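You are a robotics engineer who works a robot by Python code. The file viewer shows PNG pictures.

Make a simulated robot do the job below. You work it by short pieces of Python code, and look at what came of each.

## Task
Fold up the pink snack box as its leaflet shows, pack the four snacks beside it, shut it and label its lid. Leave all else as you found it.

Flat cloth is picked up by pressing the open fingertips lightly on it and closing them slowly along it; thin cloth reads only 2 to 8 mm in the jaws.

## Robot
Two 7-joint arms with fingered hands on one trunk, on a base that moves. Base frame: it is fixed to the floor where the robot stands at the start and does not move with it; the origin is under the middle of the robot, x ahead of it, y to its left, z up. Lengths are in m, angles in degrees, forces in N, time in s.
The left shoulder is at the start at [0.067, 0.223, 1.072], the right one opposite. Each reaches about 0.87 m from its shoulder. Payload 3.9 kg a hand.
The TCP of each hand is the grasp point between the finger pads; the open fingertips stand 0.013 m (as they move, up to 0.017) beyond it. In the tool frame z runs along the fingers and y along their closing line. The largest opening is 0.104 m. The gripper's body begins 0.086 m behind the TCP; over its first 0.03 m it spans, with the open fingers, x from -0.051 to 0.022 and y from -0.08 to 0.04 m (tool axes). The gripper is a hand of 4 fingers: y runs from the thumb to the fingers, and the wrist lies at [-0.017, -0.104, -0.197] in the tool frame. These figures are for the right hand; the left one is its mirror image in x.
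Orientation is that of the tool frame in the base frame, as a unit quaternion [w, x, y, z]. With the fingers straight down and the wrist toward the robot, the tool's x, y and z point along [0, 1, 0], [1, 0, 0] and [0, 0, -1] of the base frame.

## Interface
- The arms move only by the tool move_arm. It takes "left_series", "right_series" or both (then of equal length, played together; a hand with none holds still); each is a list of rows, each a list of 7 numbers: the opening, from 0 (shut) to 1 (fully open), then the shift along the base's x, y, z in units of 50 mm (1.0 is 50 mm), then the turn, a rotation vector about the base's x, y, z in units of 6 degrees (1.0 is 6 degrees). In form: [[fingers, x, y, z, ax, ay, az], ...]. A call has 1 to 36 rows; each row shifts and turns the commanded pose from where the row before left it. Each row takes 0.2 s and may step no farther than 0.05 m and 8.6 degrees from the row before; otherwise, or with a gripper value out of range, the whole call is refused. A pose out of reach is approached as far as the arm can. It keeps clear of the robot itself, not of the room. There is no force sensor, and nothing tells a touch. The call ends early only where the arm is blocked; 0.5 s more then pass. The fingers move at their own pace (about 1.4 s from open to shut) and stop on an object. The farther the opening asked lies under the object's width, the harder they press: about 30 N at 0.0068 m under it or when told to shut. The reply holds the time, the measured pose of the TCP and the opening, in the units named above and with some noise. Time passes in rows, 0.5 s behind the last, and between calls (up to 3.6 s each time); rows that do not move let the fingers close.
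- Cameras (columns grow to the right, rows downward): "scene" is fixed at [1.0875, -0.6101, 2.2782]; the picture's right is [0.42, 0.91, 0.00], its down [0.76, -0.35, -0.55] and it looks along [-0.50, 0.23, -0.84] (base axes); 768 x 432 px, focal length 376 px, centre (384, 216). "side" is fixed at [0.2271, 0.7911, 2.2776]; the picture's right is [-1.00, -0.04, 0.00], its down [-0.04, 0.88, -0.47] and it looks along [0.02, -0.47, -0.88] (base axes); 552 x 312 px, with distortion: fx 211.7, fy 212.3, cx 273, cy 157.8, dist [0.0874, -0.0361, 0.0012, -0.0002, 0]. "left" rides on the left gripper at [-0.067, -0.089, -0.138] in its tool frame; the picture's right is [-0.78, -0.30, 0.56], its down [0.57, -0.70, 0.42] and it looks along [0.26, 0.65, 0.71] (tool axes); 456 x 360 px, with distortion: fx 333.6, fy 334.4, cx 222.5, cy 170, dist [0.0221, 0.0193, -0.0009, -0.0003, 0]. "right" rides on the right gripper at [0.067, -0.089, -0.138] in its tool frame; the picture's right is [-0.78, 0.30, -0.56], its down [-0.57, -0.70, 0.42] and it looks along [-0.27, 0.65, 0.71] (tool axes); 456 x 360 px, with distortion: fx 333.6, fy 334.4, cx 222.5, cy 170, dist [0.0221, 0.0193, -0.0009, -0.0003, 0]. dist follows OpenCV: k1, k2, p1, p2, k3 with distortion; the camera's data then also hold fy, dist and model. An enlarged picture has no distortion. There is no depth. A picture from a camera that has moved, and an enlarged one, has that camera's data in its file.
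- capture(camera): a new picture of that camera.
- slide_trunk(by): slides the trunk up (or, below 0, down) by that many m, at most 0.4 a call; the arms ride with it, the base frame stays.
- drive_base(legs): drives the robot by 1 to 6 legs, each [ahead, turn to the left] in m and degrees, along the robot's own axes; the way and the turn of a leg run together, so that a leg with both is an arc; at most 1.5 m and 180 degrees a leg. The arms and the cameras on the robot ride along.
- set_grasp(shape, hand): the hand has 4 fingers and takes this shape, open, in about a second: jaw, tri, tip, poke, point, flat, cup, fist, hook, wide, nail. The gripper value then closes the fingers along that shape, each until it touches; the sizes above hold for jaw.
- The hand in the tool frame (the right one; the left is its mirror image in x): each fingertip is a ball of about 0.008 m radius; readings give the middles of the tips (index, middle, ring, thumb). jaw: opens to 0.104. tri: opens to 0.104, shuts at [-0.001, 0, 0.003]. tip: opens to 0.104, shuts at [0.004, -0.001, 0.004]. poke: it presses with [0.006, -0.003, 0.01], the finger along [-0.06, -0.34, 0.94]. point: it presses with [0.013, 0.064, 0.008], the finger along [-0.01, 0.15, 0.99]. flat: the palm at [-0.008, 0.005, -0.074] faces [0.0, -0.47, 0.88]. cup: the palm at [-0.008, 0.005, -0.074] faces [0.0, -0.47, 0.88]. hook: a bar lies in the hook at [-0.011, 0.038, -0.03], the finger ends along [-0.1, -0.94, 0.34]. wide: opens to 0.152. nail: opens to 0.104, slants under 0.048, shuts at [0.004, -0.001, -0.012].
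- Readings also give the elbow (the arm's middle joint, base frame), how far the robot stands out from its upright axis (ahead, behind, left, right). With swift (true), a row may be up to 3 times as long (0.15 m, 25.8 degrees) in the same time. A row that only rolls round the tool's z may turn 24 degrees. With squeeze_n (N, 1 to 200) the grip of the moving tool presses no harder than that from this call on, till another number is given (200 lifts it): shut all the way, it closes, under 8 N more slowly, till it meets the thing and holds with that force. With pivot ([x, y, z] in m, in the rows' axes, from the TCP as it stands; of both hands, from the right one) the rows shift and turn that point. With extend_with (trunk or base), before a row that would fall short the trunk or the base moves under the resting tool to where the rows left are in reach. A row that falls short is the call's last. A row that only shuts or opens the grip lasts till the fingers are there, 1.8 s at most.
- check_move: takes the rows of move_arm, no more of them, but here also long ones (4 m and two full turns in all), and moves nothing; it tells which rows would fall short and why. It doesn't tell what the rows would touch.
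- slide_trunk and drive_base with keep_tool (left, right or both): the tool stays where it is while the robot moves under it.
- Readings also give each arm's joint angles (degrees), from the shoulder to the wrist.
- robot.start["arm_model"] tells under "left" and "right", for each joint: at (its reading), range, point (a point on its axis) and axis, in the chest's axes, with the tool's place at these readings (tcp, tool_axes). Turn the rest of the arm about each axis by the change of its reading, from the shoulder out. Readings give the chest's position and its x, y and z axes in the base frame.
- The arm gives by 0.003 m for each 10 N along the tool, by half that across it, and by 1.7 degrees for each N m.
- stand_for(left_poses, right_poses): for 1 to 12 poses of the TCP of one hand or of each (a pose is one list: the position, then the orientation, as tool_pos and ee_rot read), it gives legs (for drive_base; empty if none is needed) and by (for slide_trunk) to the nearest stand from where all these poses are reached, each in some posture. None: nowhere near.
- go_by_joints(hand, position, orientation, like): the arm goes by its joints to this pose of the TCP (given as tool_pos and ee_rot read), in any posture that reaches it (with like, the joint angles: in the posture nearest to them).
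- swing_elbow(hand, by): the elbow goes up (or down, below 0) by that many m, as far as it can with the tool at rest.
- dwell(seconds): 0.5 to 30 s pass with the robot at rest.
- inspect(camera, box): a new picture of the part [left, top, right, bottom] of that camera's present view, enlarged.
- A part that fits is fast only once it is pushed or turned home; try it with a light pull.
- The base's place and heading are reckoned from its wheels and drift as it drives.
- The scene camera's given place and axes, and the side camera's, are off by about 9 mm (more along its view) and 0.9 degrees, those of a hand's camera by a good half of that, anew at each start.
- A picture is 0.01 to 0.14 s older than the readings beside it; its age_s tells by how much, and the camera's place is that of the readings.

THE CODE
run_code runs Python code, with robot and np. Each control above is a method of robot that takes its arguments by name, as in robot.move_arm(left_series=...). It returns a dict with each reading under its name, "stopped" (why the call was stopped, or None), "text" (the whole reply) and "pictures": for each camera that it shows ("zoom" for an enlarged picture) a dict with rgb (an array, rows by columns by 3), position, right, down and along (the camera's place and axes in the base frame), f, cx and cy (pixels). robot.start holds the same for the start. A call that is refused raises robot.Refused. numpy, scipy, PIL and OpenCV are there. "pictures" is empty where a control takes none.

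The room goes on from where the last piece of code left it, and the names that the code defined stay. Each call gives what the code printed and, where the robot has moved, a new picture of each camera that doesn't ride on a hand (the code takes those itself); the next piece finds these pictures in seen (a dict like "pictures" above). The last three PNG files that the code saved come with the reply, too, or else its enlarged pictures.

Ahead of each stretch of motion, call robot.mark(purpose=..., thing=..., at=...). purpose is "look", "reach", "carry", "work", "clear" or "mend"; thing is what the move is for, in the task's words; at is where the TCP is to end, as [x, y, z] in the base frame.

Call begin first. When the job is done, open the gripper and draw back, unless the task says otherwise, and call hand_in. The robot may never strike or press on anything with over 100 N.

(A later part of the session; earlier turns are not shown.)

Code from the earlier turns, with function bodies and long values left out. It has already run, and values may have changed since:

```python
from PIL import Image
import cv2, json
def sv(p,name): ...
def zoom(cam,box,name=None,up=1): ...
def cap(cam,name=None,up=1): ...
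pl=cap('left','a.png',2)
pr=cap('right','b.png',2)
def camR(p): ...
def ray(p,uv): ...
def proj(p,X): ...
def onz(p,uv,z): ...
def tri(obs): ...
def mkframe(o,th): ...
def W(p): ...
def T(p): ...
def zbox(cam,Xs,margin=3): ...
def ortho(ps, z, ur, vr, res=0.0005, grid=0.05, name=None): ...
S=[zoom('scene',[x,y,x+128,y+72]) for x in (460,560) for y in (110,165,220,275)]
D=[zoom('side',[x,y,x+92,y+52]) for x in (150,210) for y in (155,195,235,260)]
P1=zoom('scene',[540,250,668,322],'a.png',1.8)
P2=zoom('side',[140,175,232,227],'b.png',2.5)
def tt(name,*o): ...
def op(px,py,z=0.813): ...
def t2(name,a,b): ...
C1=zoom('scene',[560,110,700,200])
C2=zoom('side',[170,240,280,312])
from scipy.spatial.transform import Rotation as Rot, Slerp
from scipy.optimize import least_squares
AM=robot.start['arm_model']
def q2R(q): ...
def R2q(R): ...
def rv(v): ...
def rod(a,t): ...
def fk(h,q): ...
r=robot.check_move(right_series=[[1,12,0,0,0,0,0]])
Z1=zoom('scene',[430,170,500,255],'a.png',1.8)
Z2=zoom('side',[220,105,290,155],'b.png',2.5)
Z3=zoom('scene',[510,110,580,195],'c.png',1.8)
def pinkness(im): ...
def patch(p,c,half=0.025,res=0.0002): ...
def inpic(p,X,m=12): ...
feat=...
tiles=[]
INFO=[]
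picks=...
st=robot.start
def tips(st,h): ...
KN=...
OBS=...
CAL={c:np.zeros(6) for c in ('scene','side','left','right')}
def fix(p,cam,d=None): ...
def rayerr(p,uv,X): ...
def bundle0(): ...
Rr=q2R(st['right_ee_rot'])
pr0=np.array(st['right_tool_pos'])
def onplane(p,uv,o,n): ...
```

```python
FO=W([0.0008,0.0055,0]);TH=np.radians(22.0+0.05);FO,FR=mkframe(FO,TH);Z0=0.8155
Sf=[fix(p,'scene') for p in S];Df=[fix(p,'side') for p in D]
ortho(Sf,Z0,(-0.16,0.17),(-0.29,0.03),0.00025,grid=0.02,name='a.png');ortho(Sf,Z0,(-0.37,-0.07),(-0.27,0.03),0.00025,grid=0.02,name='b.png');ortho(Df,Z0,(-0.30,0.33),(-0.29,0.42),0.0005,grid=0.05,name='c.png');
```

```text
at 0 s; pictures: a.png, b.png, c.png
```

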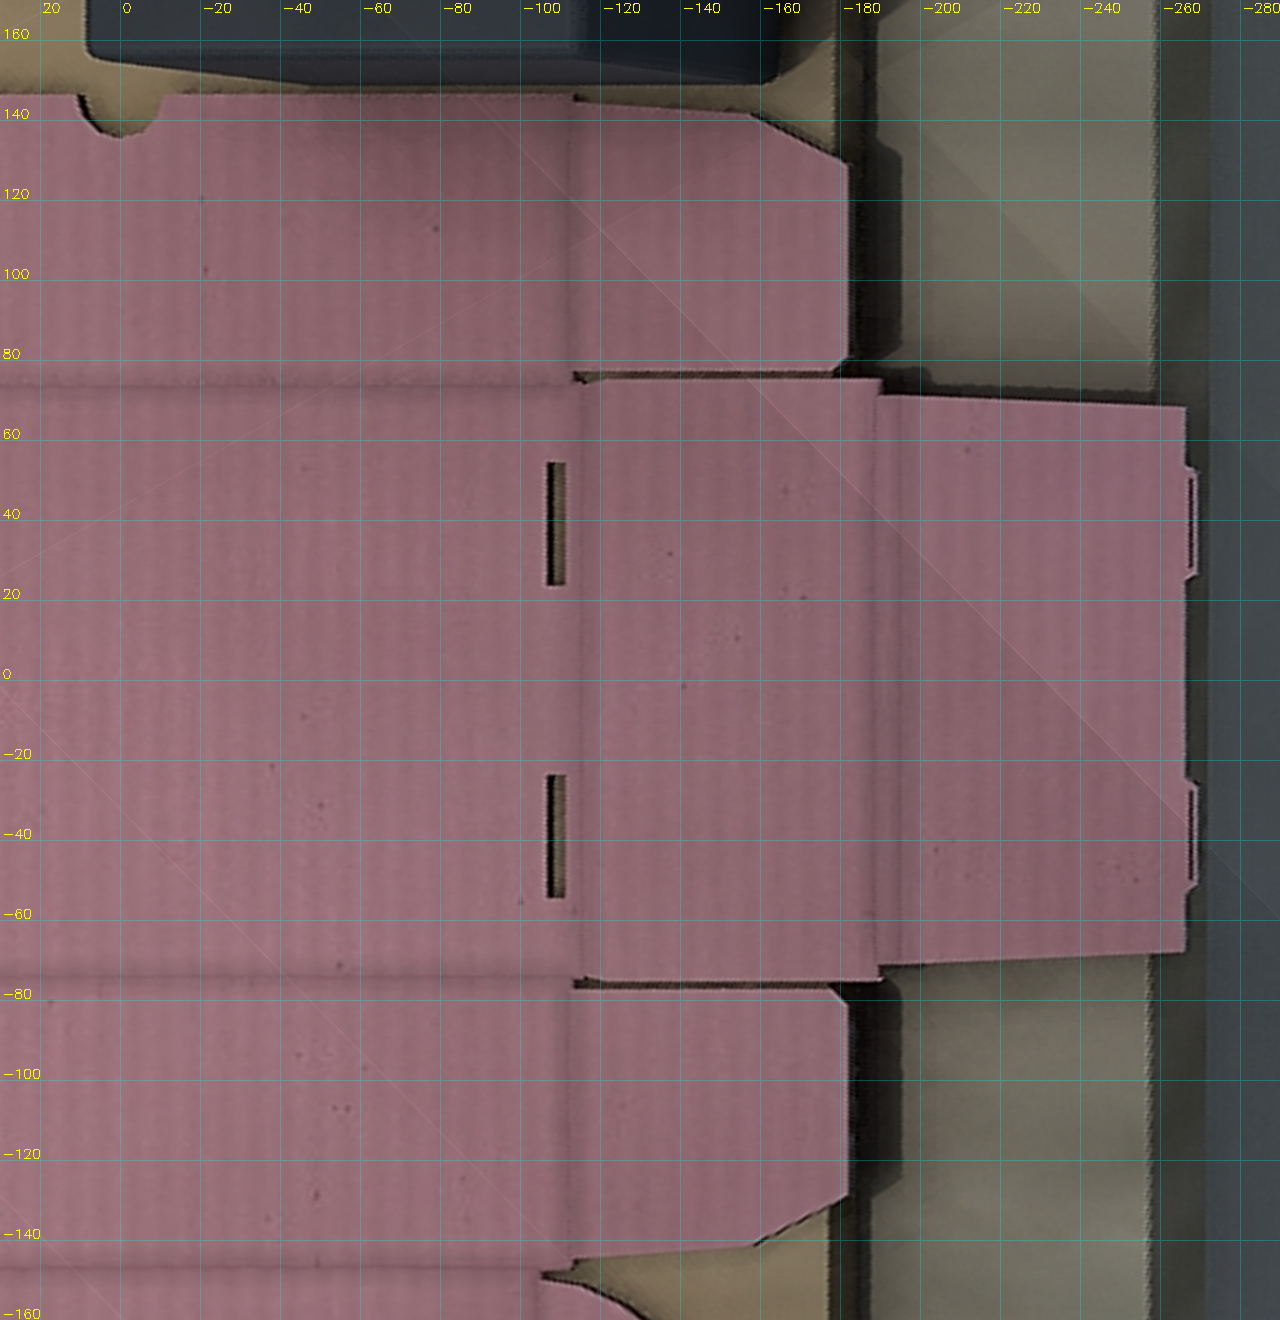

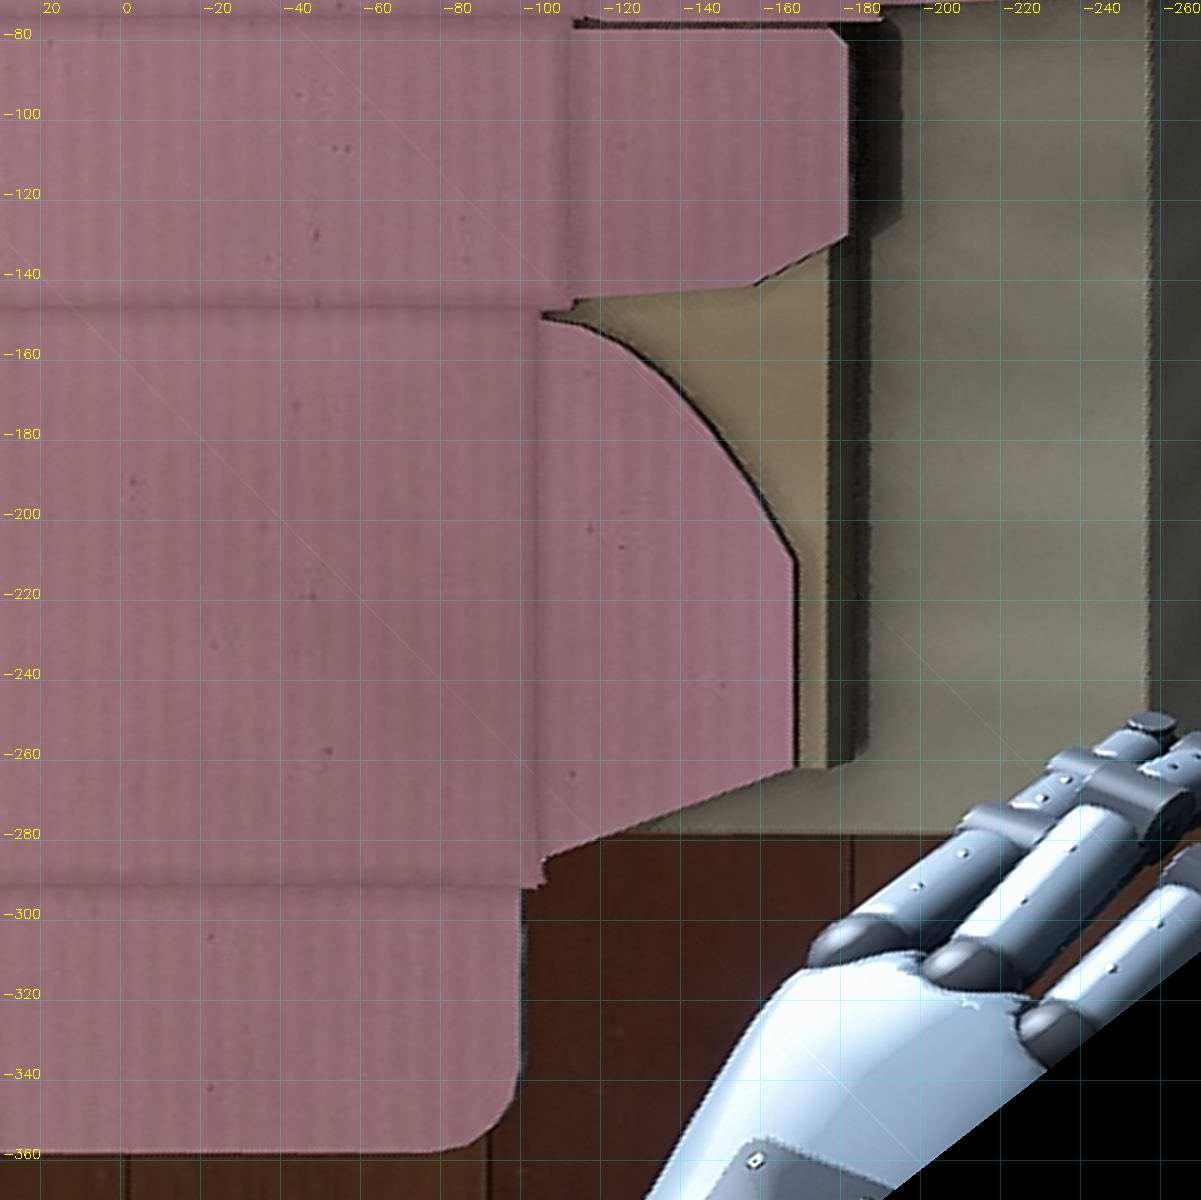

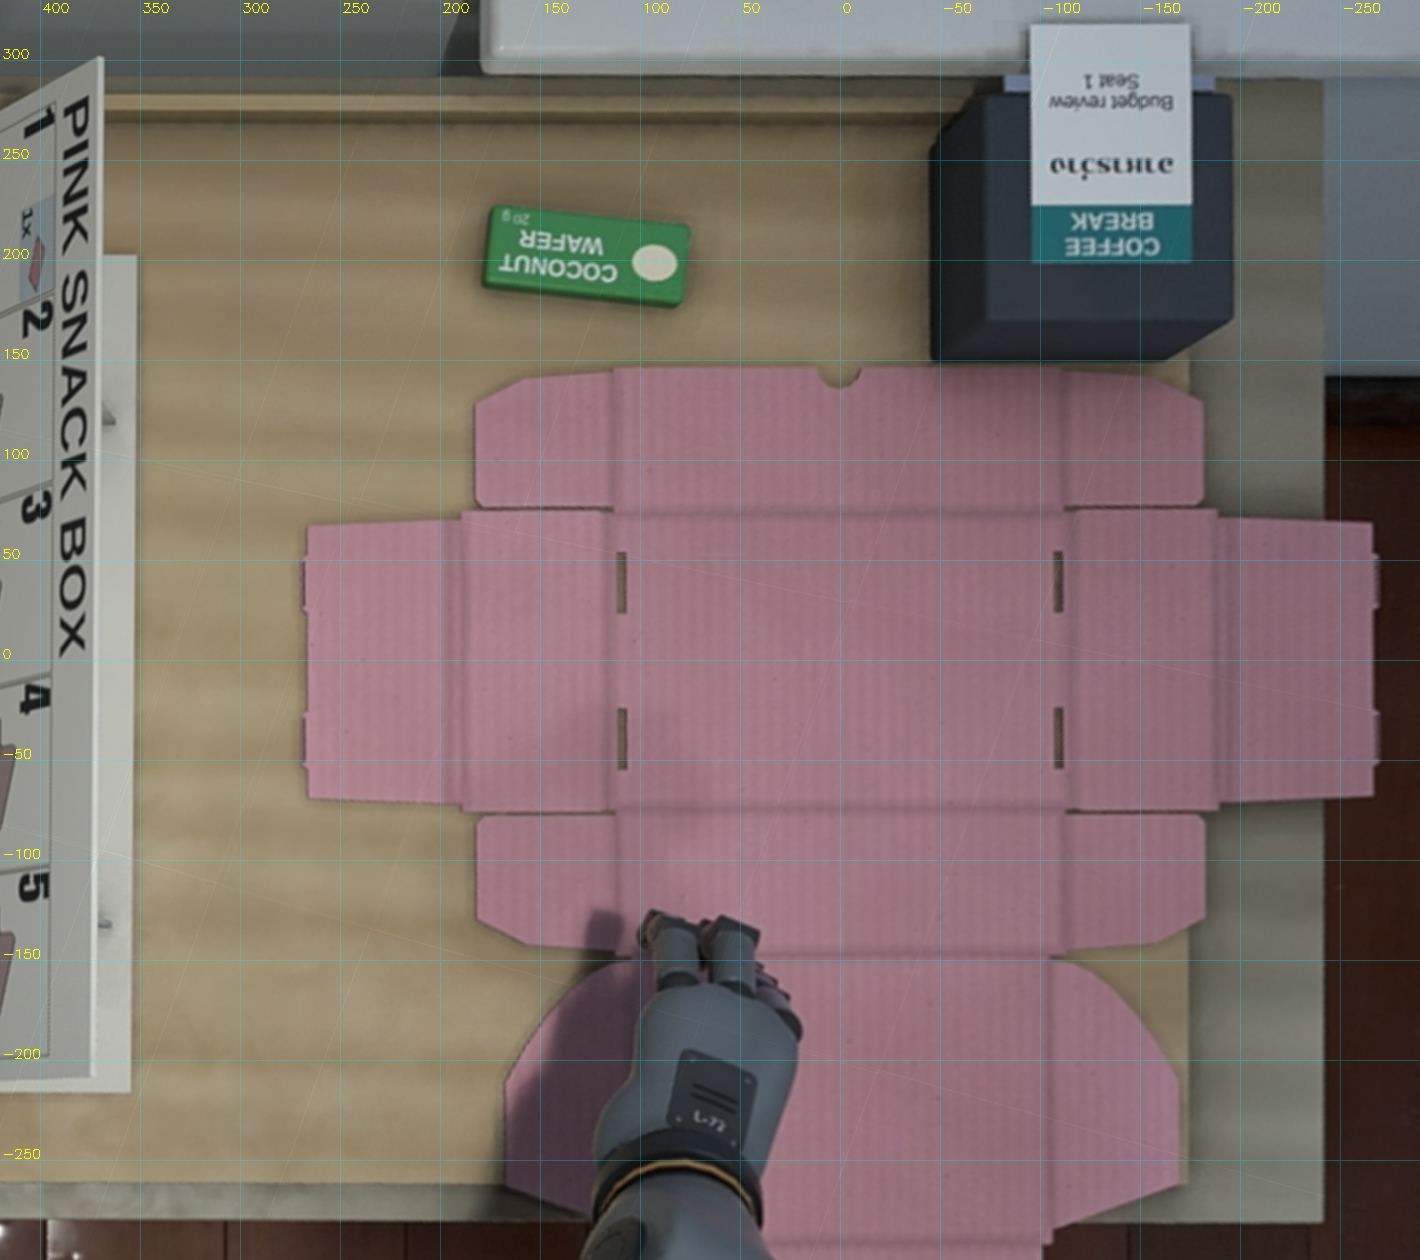

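```python
def ik(h,p,R,q0,it=60,w0=0.02):
    # p,R in chest axes
    lo,hi=np.array(AM[h]['range']).T;q=np.array(q0,float)
    for k in range(it):
        pp,RR,P,Ax=fk(h,q);e=np.r_[p-pp,0.3*Rot.from_matrix(R@RR.T).as_rotvec()]
        if np.linalg.norm(e)<2e-4: break
        J=np.vstack([np.cross(Ax,pp-P).T,0.3*Ax.T]);act=np.ones(7)
        for _ in range(3):
            Ja=J*act;dq=np.degrees(Ja.T@np.linalg.solve(Ja@Ja.T+1e-4*np.eye(6),e))
            bad=((q<=lo+1e-6)&(dq<0))|((q>=hi-1e-6)&(dq>0))
            if not bad.any(): break
            act[bad]=0
        m=np.abs(dq).max();dq*=min(1,15/max(m,1e-9));q=np.clip(q+dq,lo,hi)
    return q,np.linalg.norm(e)
def margin(h,q):
    lo,hi=np.array(AM[h]['range']).T;return np.minimum(q-lo,hi-q).min()
def orient(z,y):
    z=np.array(z,float);z/=np.linalg.norm(z);y=np.array(y,float);y=y-z*(y@z);y/=np.linalg.norm(y);return np.c_[np.cross(y,z),y,z]
rng=np.random.default_rng(0)
def sols(h,pT,RT,rob,n=25):
    # rob=(u,v,heading in table frame,chest z)
    Rb=rod([0,0,1],np.radians(rob[2]));o=np.array([rob[0],rob[1],rob[3]]);p=Rb.T@(np.array(pT)-o);R=Rb.T@RT
    lo,hi=np.array(AM[h]['range']).T;out=[]
    for i in range(n):
        q,e=ik(h,p,R,lo+(hi-lo)*(0.15+0.7*rng.random(7)))
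        if e<1e-3: out.append((margin(h,q),q,o+Rb@fk(h,q)[2][3]))
    out.sort(key=lambda t:-t[0]);return out
DN=(0,0,-1)
keys=[('L hold start','left',(0,0.13,0.827),orient(DN,(0,-1,0))),('L hold end','left',(-0.05,-0.035,0.827),orient(DN,(0,-1,0))),
('R hook','right',(0.06,-0.28,0.79),orient(DN,(1,0,0))),('R back','right',(-0.22,-0.27,0.76),orient((0,1,0),(0.77,0,0.64))),('R side','right',(-0.05,-0.2,0.87),orient(DN,(0,1,0))),('L flap','left',(-0.05,0.17,0.83),orient((0,-1,-1),(0,-1,0)))]
for cz in (1.07,1.2,1.33):
    print(cz)
    for n,h,p,R in keys:
        s=sols(h,p,R,(-0.57,-0.15,0,cz),16)
        print(' ',n,len(s),[(round(m),np.round(q).astype(int).tolist(),np.round(e,2).tolist()) for m,q,e in s[:2]])
```

```text
1.07
  L hold start 11 [(48, [77, 76, -98, 73, -33, 67, 82], [-0.31, 0.3, 1.11]), (33, [47, 66, -46, 68, -64, 82, 94], [-0.32, 0.3, 1.02])]
  L hold end 9 [(39, [43, 55, -39, 89, -81, 76, 120], [-0.3, 0.27, 0.97]), (33, [54, 66, -51, 111, 105, -64, -41], [-0.3, 0.29, 1.03])]
  R hook 11 [(38, [44, 47, -51, 106, 31, -75, 61], [-0.29, -0.54, 0.94]), (37, [48, 51, -57, 107, 34, -72, 65], [-0.29, -0.55, 0.97])]
  R back 13 [(45, [-21, 42, -33, 98, -8, 62, 86], [-0.58, -0.55, 0.85]), (43, [-15, 52, -43, 101, 6, 61, 76], [-0.55, -0.59, 0.88])]
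  R side 12 [(50, [77, 63, -79, 92, -56, 56, 122], [-0.26, -0.56, 1.1]), (47, [69, 60, -68, 91, -64, 61, 125], [-0.26, -0.56, 1.07])]
  L flap 14 [(23, [50, 75, -85, 62, 5, 92, 54], [-0.35, 0.32, 1.04]), (22, [37, 70, -62, 58, -8, 93, 61], [-0.36, 0.32, 1.0])]
1.2
  L hold start 12 [(50, [52, 63, -74, 60, -47, 65, 78], [-0.3, 0.29, 1.14]), (45, [42, 60, -47, 80, 109, -70, -76], [-0.32, 0.29, 1.11])]
  L hold end 10 [(51, [38, 50, -48, 80, -82, 64, 108], [-0.32, 0.26, 1.06]), (41, [28, 42, -34, 102, 79, -74, -50], [-0.34, 0.24, 1.02])]
  R hook 10 [(50, [60, 50, -91, 94, 28, -50, 87], [-0.26, -0.54, 1.13]), (40, [22, 17, -30, 88, 3, -67, 38], [-0.36, -0.43, 0.95])]
  R back 9 [(28, [-12, 13, -15, 57, -36, 87, 91], [-0.54, -0.43, 0.92]), (23, [-12, 6, -2, 55, -50, 92, 95], [-0.53, -0.4, 0.91])]
  R side 9 [(59, [66, 55, -83, 85, -59, 46, 113], [-0.26, -0.55, 1.16]), (52, [74, 56, -95, 86, -49, 41, 109], [-0.25, -0.54, 1.19])]
  L flap 12 [(13, [53, 52, -120, 34, 30, 102, 37], [-0.29, 0.26, 1.1]), (13, [44, 51, -94, 28, 9, 102, 44], [-0.31, 0.26, 1.07])]
1.33
  L hold start 12 [(38, [33, 35, -27, 55, 83, -77, -91], [-0.31, 0.21, 1.15]), (34, [52, 45, -95, 36, -26, 61, 59], [-0.27, 0.23, 1.21])]
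  L hold end 13 [(59, [42, 43, -71, 61, -65, 48, 89], [-0.3, 0.23, 1.18]), (56, [31, 38, -48, 83, 82, -59, -63], [-0.33, 0.22, 1.14])]
  R hook 9 [(44, [27, 21, -50, 65, 4, -45, 57], [-0.34, -0.44, 1.09]), (40, [24, 17, -42, 64, 1, -45, 50], [-0.35, -0.43, 1.08])]
  R back 0 []
  R side 11 [(65, [53, 43, -82, 68, -61, 42, 100], [-0.26, -0.51, 1.21]), (54, [33, 34, -49, 89, 75, -61, -51], [-0.32, -0.5, 1.14])]
  L flap 0 []
at 0 s; pictures: none, as the robot has not moved
```

```python
ST=dict(robot.start);CMD={};GR={'left':1.0,'right':1.0}
def upd(r):
    for k,v in r.items():
        if k not in('pictures',): ST[k]=v
    return r
def sync(hs=('left','right')):
    for h in hs: CMD[h]=(np.array(ST[h+'_tool_pos'],float),q2R(ST[h+'_ee_rot']))
def pose(h): return T(ST[h+'_tool_pos']),FR.T@q2R(ST[h+'_ee_rot'])
def cpose(h): return T(CMD[h][0]),FR.T@CMD[h][1]
def tipsT(h): return T(tips(ST,h))
def show(hs=('left','right')):
    print('t',ST['clock'],'stopped',ST.get('stopped'),'robot',ST['robot x, y, heading'],'chest',ST['chest position'])
    for h in hs:
        p,R=pose(h);c,Rc=cpose(h)
        print(h,ST[h+'_shape'],'p',p,'err mm',np.round((p-c)*1000,1),'rot err',np.round(np.degrees(Rot.from_matrix(R@Rc.T).as_rotvec()),1),'w',ST[h+'_width'],'q',ST[h+'_joint angles'],'elb',np.round(T(ST[h+'_elbow']),2))
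        print('   tips',np.round(tipsT(h)*1000,1).tolist())
def mark(purpose,thing,pT): robot.mark(purpose=purpose,thing=thing,at=[round(float(x),4) for x in W(pT)])
mark('reach','pink snack box',(-0.18,0.31,1.10))
r=upd(robot.slide_trunk(by=0.13));print(r['text'])
r=upd(robot.drive_base(legs=[[0.0,22.3],[0.18,0]]));print(r['text']);sync();show()
print(T([ST['robot x, y, heading'][0],ST['robot x, y, heading'][1],0]))
```

```text
clock: 2.1
left_tool_pos: [0.3963, 0.4576, 1.1018]
left_ee_rot: [0.001, 0.708, 0.707, 0.0]
left_width: 0.1034
left_shape: jaw
left_fingertips: [[-0.0126, 0.0593, 0.0033], [0.0104, 0.0593, 0.0038], [0.0347, 0.0598, -0.0003], [0.0006, -0.0597, 0.0004]]
left_joint angles: [-9.2, 52.1, 44.9, 134.8, 68.4, -102.2, 13.0]
left_elbow: [0.0518, 0.4635, 1.0403]
right_tool_pos: [0.506, 0.0022, 1.0965]
right_ee_rot: [0.0, 0.707, 0.707, 0.0]
right_width: 0.1036
right_shape: jaw
right_fingertips: [[0.0125, 0.0587, 0.0029], [-0.0113, 0.0604, 0.0045], [-0.0343, 0.0598, -0.0001], [-0.0005, -0.0599, 0.0017]]
right_joint angles: [84.4, 50.0, -57.7, 108.8, -116.6, 92.6, -107.3]
right_elbow: [0.348, -0.3501, 1.2475]
trunk travel left (down, up): [-0.655, 0.285]
robot x, y, heading: [0.0027, -0.0002, -0.2]
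stands out: [0.583, 0.235, 0.536, 0.416]
chest position: [0.0005, 0.0002, 1.2005]
chest axes: [[1.0, 0.0, -0.0004], [0.0, 1.0, -0.0001], [0.0004, 0.0001, 1.0]]
clock: 5.2
left_tool_pos: [0.3604, 0.6417, 1.1013]
left_ee_rot: [0.0, 0.559, 0.829, -0.001]
left_width: 0.1034
left_shape: jaw
left_fingertips: [[-0.0126, 0.0593, 0.0033], [0.0104, 0.0593, 0.0038], [0.0347, 0.0598, -0.0003], [0.0006, -0.0597, 0.0004]]
left_joint angles: [-9.1, 52.1, 45.0, 134.8, 68.4, -102.2, 13.1]
left_elbow: [0.0399, 0.518, 1.0395]
right_tool_pos: [0.6335, 0.2603, 1.0951]
right_ee_rot: [-0.001, 0.559, 0.829, -0.001]
right_width: 0.1033
right_shape: jaw
right_fingertips: [[0.0125, 0.0587, 0.0029], [-0.0113, 0.0604, 0.0045], [-0.0343, 0.0598, -0.0001], [-0.0005, -0.0599, 0.0017]]
right_joint angles: [84.4, 50.0, -57.8, 108.9, -116.6, 92.6, -107.3]
right_elbow: [0.6187, -0.1274, 1.2498]
trunk travel left (down, up): [-0.654, 0.286]
robot x, y, heading: [0.1649, 0.0657, 22.0]
stands out: [0.584, 0.243, 0.536, 0.416]
chest position: [0.1657, 0.0673, 1.2001]
chest axes: [[0.9262, 0.3769, -0.0019], [-0.3769, 0.9262, -0.0003], [0.0017, 0.001, 1.0]]
t 5.2 stopped None robot [0.1649, 0.0657, 22.0] chest [0.1657, 0.0673, 1.2001]
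left jaw p [-0.1817  0.3113  1.1013] err mm [0. 0. 0.] rot err [0. 0. 0.] w 0.1034 q [-9.1, 52.1, 45.0, 134.8, 68.4, -102.2, 13.1] elb [-0.53  0.32  1.04]
   tips [[-122.4, 298.6, 1097.9], [-122.4, 321.6, 1097.4], [-121.9, 346.0, 1101.5], [-241.4, 311.9, 1101.0]]
right jaw p [-0.0718 -0.1447  1.0951] err mm [0. 0. 0.] rot err [0. 0. 0.] w 0.1033 q [84.4, 50.0, -57.8, 108.9, -116.6, 92.6, -107.3] elb [-0.23 -0.5   1.25]
   tips [[-13.1, -132.3, 1092.0], [-11.4, -156.1, 1090.4], [-12.0, -179.1, 1095.0], [-131.7, -145.2, 1093.6]]
[-0.5792 -0.1492  0.    ]
at 5 s; pictures: scene, side
```

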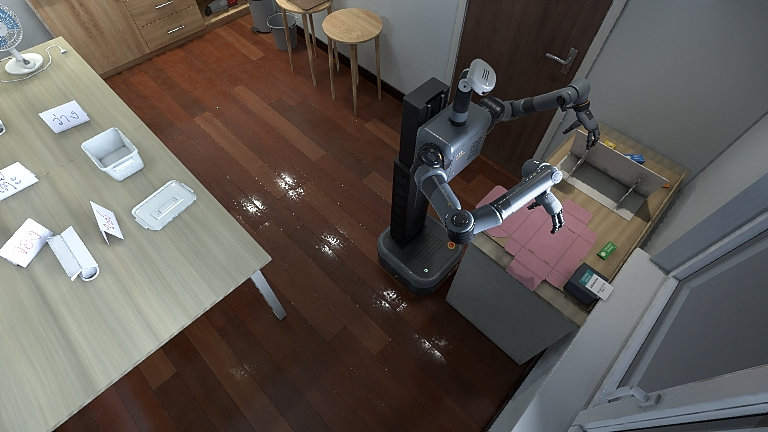

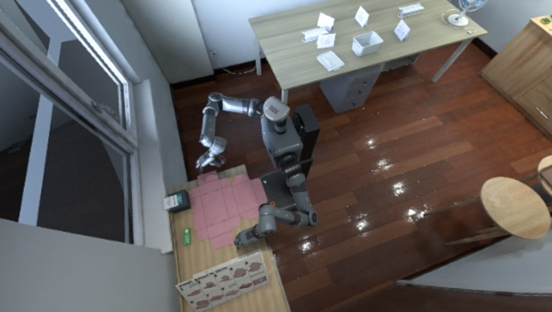

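```python
TK=0.0016; ZB=Z0-TK/2
def mm(a): return np.array(a,float)/1000
PAN={}
def addp(name,parent,hp,ha,poly): PAN[name]=(parent,mm(list(hp)+[0]),np.array(ha,float),np.c_[mm(poly),np.zeros(len(poly))])
addp('base',None,(0,0),(0,0,1),[(73.5,115.5),(73.5,-115.5),(-73.5,-115.5),(-73.5,115.5)])
addp('front','base',(73.5,0),(0,-1,0),[(73.5,113),(146.5,113),(146.5,10.5),(139,7),(136,0),(139,-7),(146.5,-10.5),(146.5,-113),(73.5,-113)])
addp('back','base',(-73.5,0),(0,1,0),[(-73.5,113),(-146.7,113),(-146.7,-113),(-73.5,-113)])
addp('lid','back',(-146.7,0),(0,1,0),[(-146.7,105),(-291,105),(-291,-105),(-146.7,-105)])
addp('tuck','lid',(-291,0),(0,1,0),[(-291,100),(-338,100),(-352,94),(-358,80),(-358,-80),(-352,-94),(-338,-100),(-291,-100)])
for s,n in ((1,'L'),(-1,'R')):
    addp('ef'+n,'front',(0,112.5*s),(s,0,0),[(77.3,112.5*s),(77.3,178*s),(81,182*s),(129,182*s),(141.5,158*s),(144.5,112.5*s)])
    addp('eb'+n,'back',(0,112.5*s),(s,0,0),[(-77.3,112.5*s),(-77.3,178*s),(-81,182*s),(-129,182*s),(-141.5,158*s),(-144.5,112.5*s)])
    addp('side'+n,'base',(0,115.5*s),(s,0,0),[(75.2,115.5*s),(75.2,189.3*s),(-75.2,189.3*s),(-75.2,115.5*s)])
    addp('top'+n,'side'+n,(0,189.3*s),(s,0,0),[(71.3,189.3*s),(71.3,195*s),(-71.3,195*s),(-71.3,189.3*s)])
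    addp('in'+n,'top'+n,(0,195*s),(s,0,0),[(71.3,195*s),(68.2,266.3*s),(53,266.3*s),(52,269.3*s),(26,269.3*s),(25,266.3*s),(-25,266.3*s),(-26,269.3*s),(-52,269.3*s),(-53,266.3*s),(-68.2,266.3*s),(-71.3,195*s)])
    addp('dust'+n,'lid',(0,104.5*s),(s,0,0),[(-150,104.5*s),(-151,115*s),(-158,128*s),(-170,141*s),(-188,155*s),(-210,168.5*s),(-262,168.5*s),(-285,104.5*s)])
BX={'u':0.0,'v':0.0,'yaw':0.0,'z':ZB,'roll':0.0,'pitch':0.0}
for k in PAN:
    if k!='base': BX[k]=0.0
def boxT(b):
    R=rod([0,0,1],np.radians(b['yaw']))@rod([1,0,0],np.radians(b['roll']))@rod([0,1,0],np.radians(b['pitch']))
    out={'base':(R,np.array([b['u'],b['v'],b['z']]))}
    for k,(par,hp,ha,poly) in PAN.items():
        if par is None: continue
        Rp,tp=out[par];Ri=rod(ha,np.radians(b[k]));out[k]=(Rp@Ri,Rp@(hp-Ri@hp)+tp)
    return out
def bp(panel,pt,b=None):
    R,t=boxT(b or BX)[panel];pt=np.array(pt,float)
    if pt.shape[-1]==2: pt=np.concatenate([pt,np.zeros(pt.shape[:-1]+(1,))],-1)
    return pt/1000@R.T+t
def boxlines(b):
    Tr=boxT(b);L=[]
    for k in PAN:
        R,t=Tr[k];L.append(PAN[k][3]@R.T+t)
    R,t=Tr['base']
    for a in(1,-1):
        for s in(1,-1): L.append(mm([(23.8*a,106.8*s,0.8),(54.4*a,106.8*s,0.8),(54.4*a,111.4*s,0.8),(23.8*a,111.4*s,0.8)])@R.T+t)
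    return L
def draw(p,b=None,up=2,name=None,pts=None,lines=None,gain=1.0,box=True):
    im=cv2.resize(p['rgb'],None,fx=up,fy=up,interpolation=cv2.INTER_CUBIC)
    if gain!=1: im=np.clip(255*(im/255.)**(1/gain),0,255).astype(np.uint8)
    ov=im.copy()
    for L in (boxlines(b or BX) if box else [])+(lines or []):
        L=np.vstack([L,L[:1]])
        for a,c in zip(L[:-1],L[1:]):
            X=W(a+(c-a)*np.linspace(0,1,8)[:,None]);d=X-p['position'];dz=d@np.array(p['along'])
            ok=dz>0.5*np.linalg.norm(d,axis=1)*(1 if 'dist' in p else 0)+0.01
            uv=(proj(p,X)+0.5)*up-0.5
            for i in range(7):
                if ok[i] and ok[i+1] and np.abs(uv[i:i+2]).max()<1e4: cv2.line(ov,tuple(np.round(uv[i]*8).astype(int)),tuple(np.round(uv[i+1]*8).astype(int)),(0,255,255),1,cv2.LINE_AA,3)
    for X in (pts if pts is not None else []):
        d=(W(X)-p['position'])@np.array(p['along'])
        if d>0.02:
            uv=(proj(p,W(X))[0]+0.5)*up-0.5
            if np.abs(uv).max()<1e4: cv2.circle(ov,tuple(np.round(uv).astype(int)),max(2,int(0.008*p['f']*up/d)),(255,255,0),1,cv2.LINE_AA)
    im=cv2.addWeighted(im,0.4,ov,0.6,0)
    if name: Image.fromarray(im).save(name)
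    return im
def alltips(): return np.vstack([tipsT('left'),tipsT('right')])
pl1=cap('left');pr1=cap('right')
draw(fix(pl1,'left'),name='a.png',pts=alltips(),up=2.5);draw(fix(pr1,'right'),name='b.png',pts=alltips(),up=2.5)
Z4=zoom('scene',[490,110,630,250]);draw(fix(Z4,'scene'),name='c.png',pts=alltips());
```

```text
at 5 s; pictures: a.png, b.png, c.png
```

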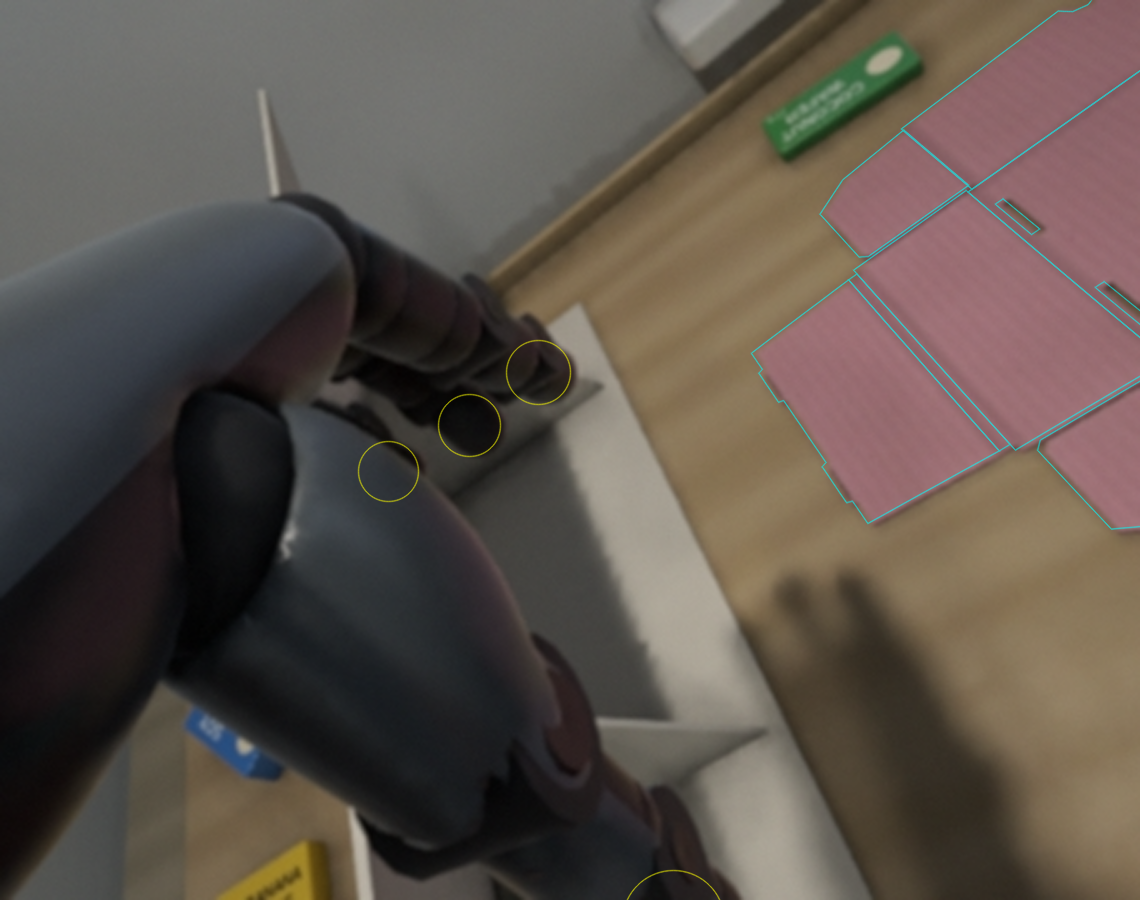

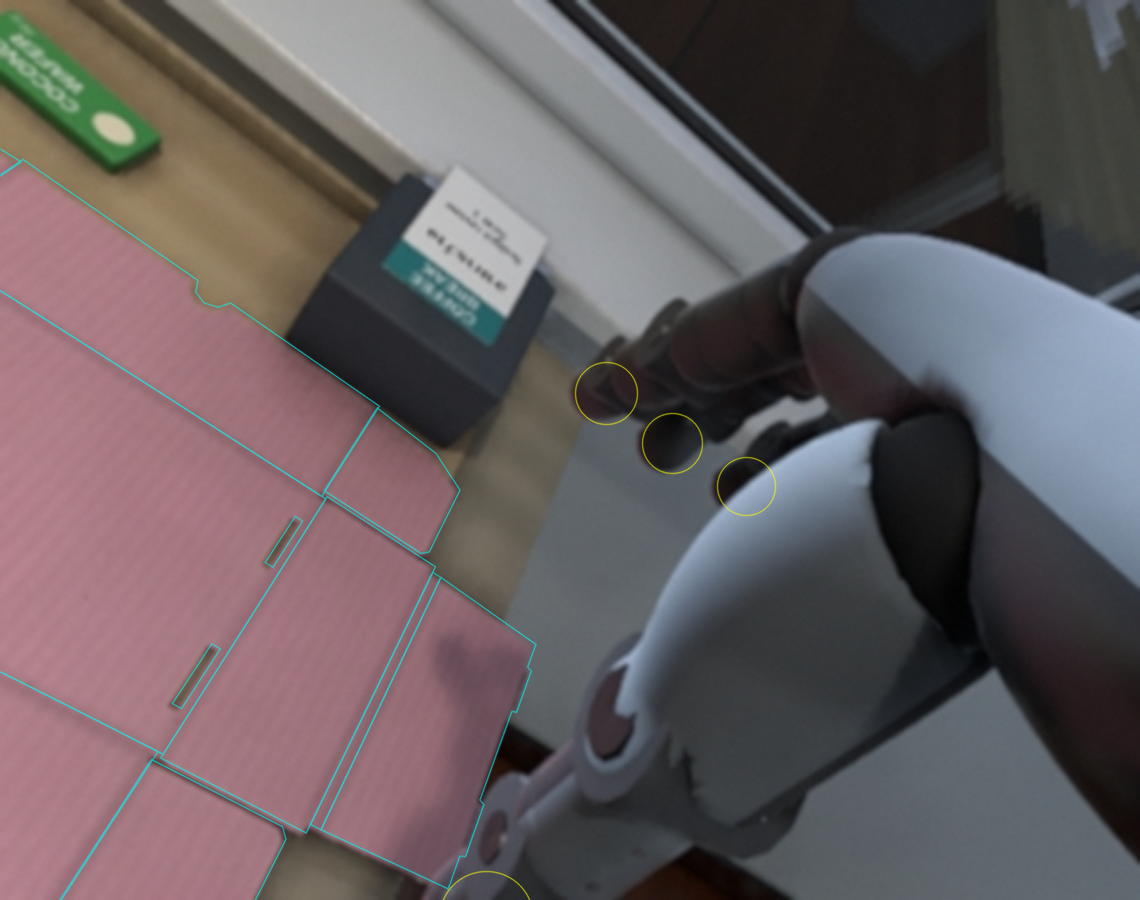

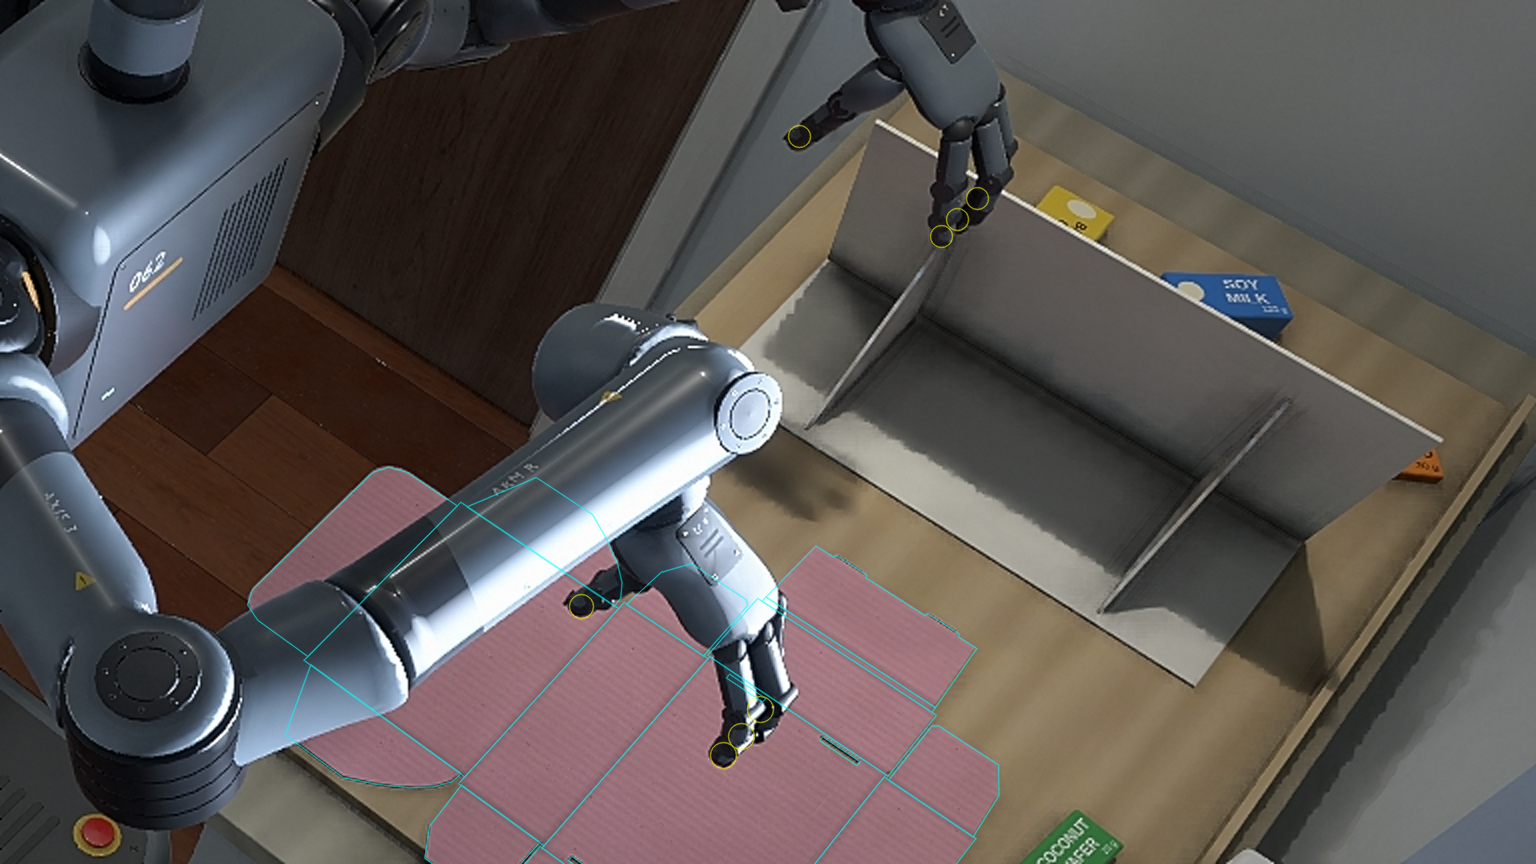

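```python
def ang(R1,R2): return np.degrees(np.linalg.norm(Rot.from_matrix(R2@R1.T).as_rotvec()))
def seg(a,b,n):
    w=Rot.from_matrix(b[1]@a[1].T).as_rotvec()
    return [(a[0]+(b[0]-a[0])*t,rv(w*t)@a[1],a[2]+(b[2]-a[2])*t) for t in np.arange(1,n+1)/n]
def path(h,wps,step=0.035,rstep=7.5,smooth=0,start=None):
    # wps: (p,R or None,grip or None[,step]) in the table frame
    cur=start or (*cpose(h),GR[h]);out=[];first=cur
    for w in wps:
        b=(cur[0] if w[0] is None else np.array(w[0],float),cur[1] if len(w)<2 or w[1] is None else w[1],cur[2] if len(w)<3 or w[2] is None else w[2])
        s=w[3] if len(w)>3 else step
        n=max(1,int(np.ceil(max(np.linalg.norm(b[0]-cur[0])/s,ang(cur[1],b[1])/rstep,abs(b[2]-cur[2])/0.2)-1e-6)))
        out+=seg(cur,b,n);cur=b
    for _ in range(smooth):
        P=[first[0]]+[o[0] for o in out]
        out=[((P[i]+2*P[i+1]+P[i+2])/4,o[1],o[2]) if i<len(out)-1 else o for i,o in enumerate(out)]
    return out
def torows(h,ps,start=None):
    p0,R0=start or CMD[h];rows=[]
    for p,R,g in ps:
        pw,Rw=W(p),FR@R
        rows.append([float(np.clip(g,0,1))]+((pw-p0)/0.05).tolist()+(np.degrees(Rot.from_matrix(Rw@R0.T).as_rotvec())/6).tolist());p0,R0=pw,Rw
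    return rows
def check(L=None,R=None):
    kw={}
    if L: kw['left_series']=torows('left',L)
    if R: kw['right_series']=torows('right',R)
    if L and R:
        n=max(len(L),len(R))
        for k in kw: kw[k]+=[[kw[k][-1][0],0,0,0,0,0,0]]*(n-len(kw[k]))
    t=robot.check_move(**kw)['text'];t='\n'.join(l for l in t.split('\n') if 'fingertips' not in l);print(t);return t.startswith('every row')
def run(L=None,R=None,chk=True,**kw):
    n=max(len(L or []),len(R or []));P={}
    for h,ps in (('left',L),('right',R)):
        if ps: P[h]=list(ps)+[ps[-1]]*(n-len(ps))
    for i in range(0,n,36):
        a={h+'_series':torows(h,P[h][i:i+36]) for h in P}
        if chk:
            t=robot.check_move(**a)['text']
            if not t.startswith('every row'): print('NOT RUN',t);return False
        r=upd(robot.move_arm(**a,**kw))
        for h in P:
            p,Rm,g=P[h][i:i+36][-1];CMD[h]=(W(p),FR@Rm);GR[h]=g
        if r['stopped']: print('STOPPED',r['text']);return False
    return True
def K(p,R,g=1): return (np.array(p,float),R,g)
RH=orient(DN,(1,0,0));RS=orient(DN,(0,1,0));LS=orient(DN,(0,-1,0))
check(L=[K((-0.02,0.15,0.92),LS),K((0,0.13,0.827),LS),K((-0.05,-0.035,0.827),LS)])
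seqR=[K((0.09,-0.28,0.90),RH),K((0.06,-0.28,0.79),RH),K((-0.02,-0.28,0.87),RH),K((-0.1,-0.45,0.9),orient((0,1,-1),(1,0,0))),K((-0.22,-0.42,0.75),orient((0,1,0),(0.77,0,0.64))),K((-0.22,-0.27,0.75),orient((0,1,0),(0.77,0,0.64))),K((-0.17,-0.27,0.87),orient((0,1,0),(1,0,0))),K((-0.05,-0.4,0.9),orient((0,1,-1),(1,1,0))),K((-0.05,-0.25,0.87),RS)]
for i in range(1,len(seqR)+1): check(R=seqR[:i])
```

```text
every row is in reach
every row is in reach
every row is in reach
every row is in reach
every row is in reach
every row is in reach
every row is in reach
every row is in reach
every row is in reach
every row is in reach
at 5 s; pictures: scene, side
```

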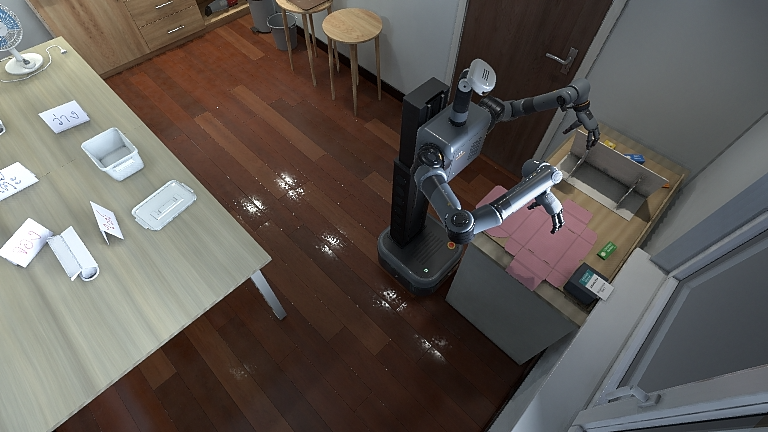

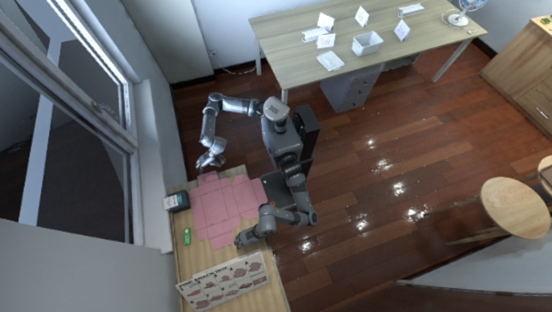

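```python
def Ru(a): return rod([1,0,0],np.radians(a))
def Rv(a): return rod([0,1,0],np.radians(a))
def Rz(a): return rod([0,0,1],np.radians(a))
LH=Ru(-1.5)@LS
print(LH)
mark('reach','pink snack box',(-0.005,0.13,0.84))
upd(robot.set_grasp(shape='hook',hand='right'))
L=path('left',[((-0.06,0.19,0.97),Rz(-60)@RH),((-0.005,0.13,0.87),LH),((-0.005,0.13,0.84),LH,1,0.015)],smooth=2)
n=len(L);R=seg((*cpose('right'),1),K((0.07,-0.29,0.93),RH),n)
run(L,R);show();print(ST['right_fingertips'])
def views(names='abc'):
    global PL,PR
    PL=fix(cap('left'),'left');PR=fix(cap('right'),'right')
    draw(PL,name='a.png',pts=alltips(),up=2.5);draw(PR,name='b.png',pts=alltips(),up=2.5)
def zc(cam,c,r):
    c=np.array(c,float);X=[c+r*np.array([a,b,0]) for a,b in((1,0),(-1,0),(0,1),(0,-1))]+[c+r*np.array([0,0,a]) for a in(1,-1)]
    return fix(zoom(cam,zbox(cam,W(np.array(X)),0)),cam)
views();Z=zc('scene',(0.03,-0.1,0.9),0.22);draw(Z,name='c.png',pts=alltips());
```

```text
[[ 1.      0.      0.    ]
 [ 0.     -0.9997 -0.0262]
 [ 0.      0.0262 -0.9997]]
t 10.4 stopped None robot [0.1648, 0.0656, 22.0] chest [0.163, 0.0667, 1.201]
left jaw p [-0.0084  0.1296  0.8403] err mm [-3.4 -0.4  0.3] rot err [-0.1  0.2  0.2] w 0.1034 q [29.9, 42.3, -15.8, 79.4, 84.8, -89.8, -73.5] elb [-0.34  0.25  1.03]
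   tips [[-20.8, 70.2, 838.7], [2.2, 70.3, 838.1], [26.5, 70.0, 842.1], [-8.0, 189.3, 838.2]]
right hook p [ 0.0677 -0.2896  0.9322] err mm [-2.3  0.4  2.2] rot err [-0.1  0.1 -0. ] w 0.0397 q [65.9, 58.0, -64.9, 88.1, -123.5, 60.3, -129.2] elb [-0.27 -0.55  1.18]
   tips [[102.1, -279.6, 948.2], [105.5, -300.4, 941.7], [99.3, -322.7, 947.4], [115.8, -239.6, 972.7]]
[[0.01, 0.0343, -0.0161], [-0.0108, 0.0377, -0.0096], [-0.0331, 0.0315, -0.0152], [0.05, 0.048, -0.0406]]
at 10 s; pictures: scene, side, a.png, b.png, c.png
```

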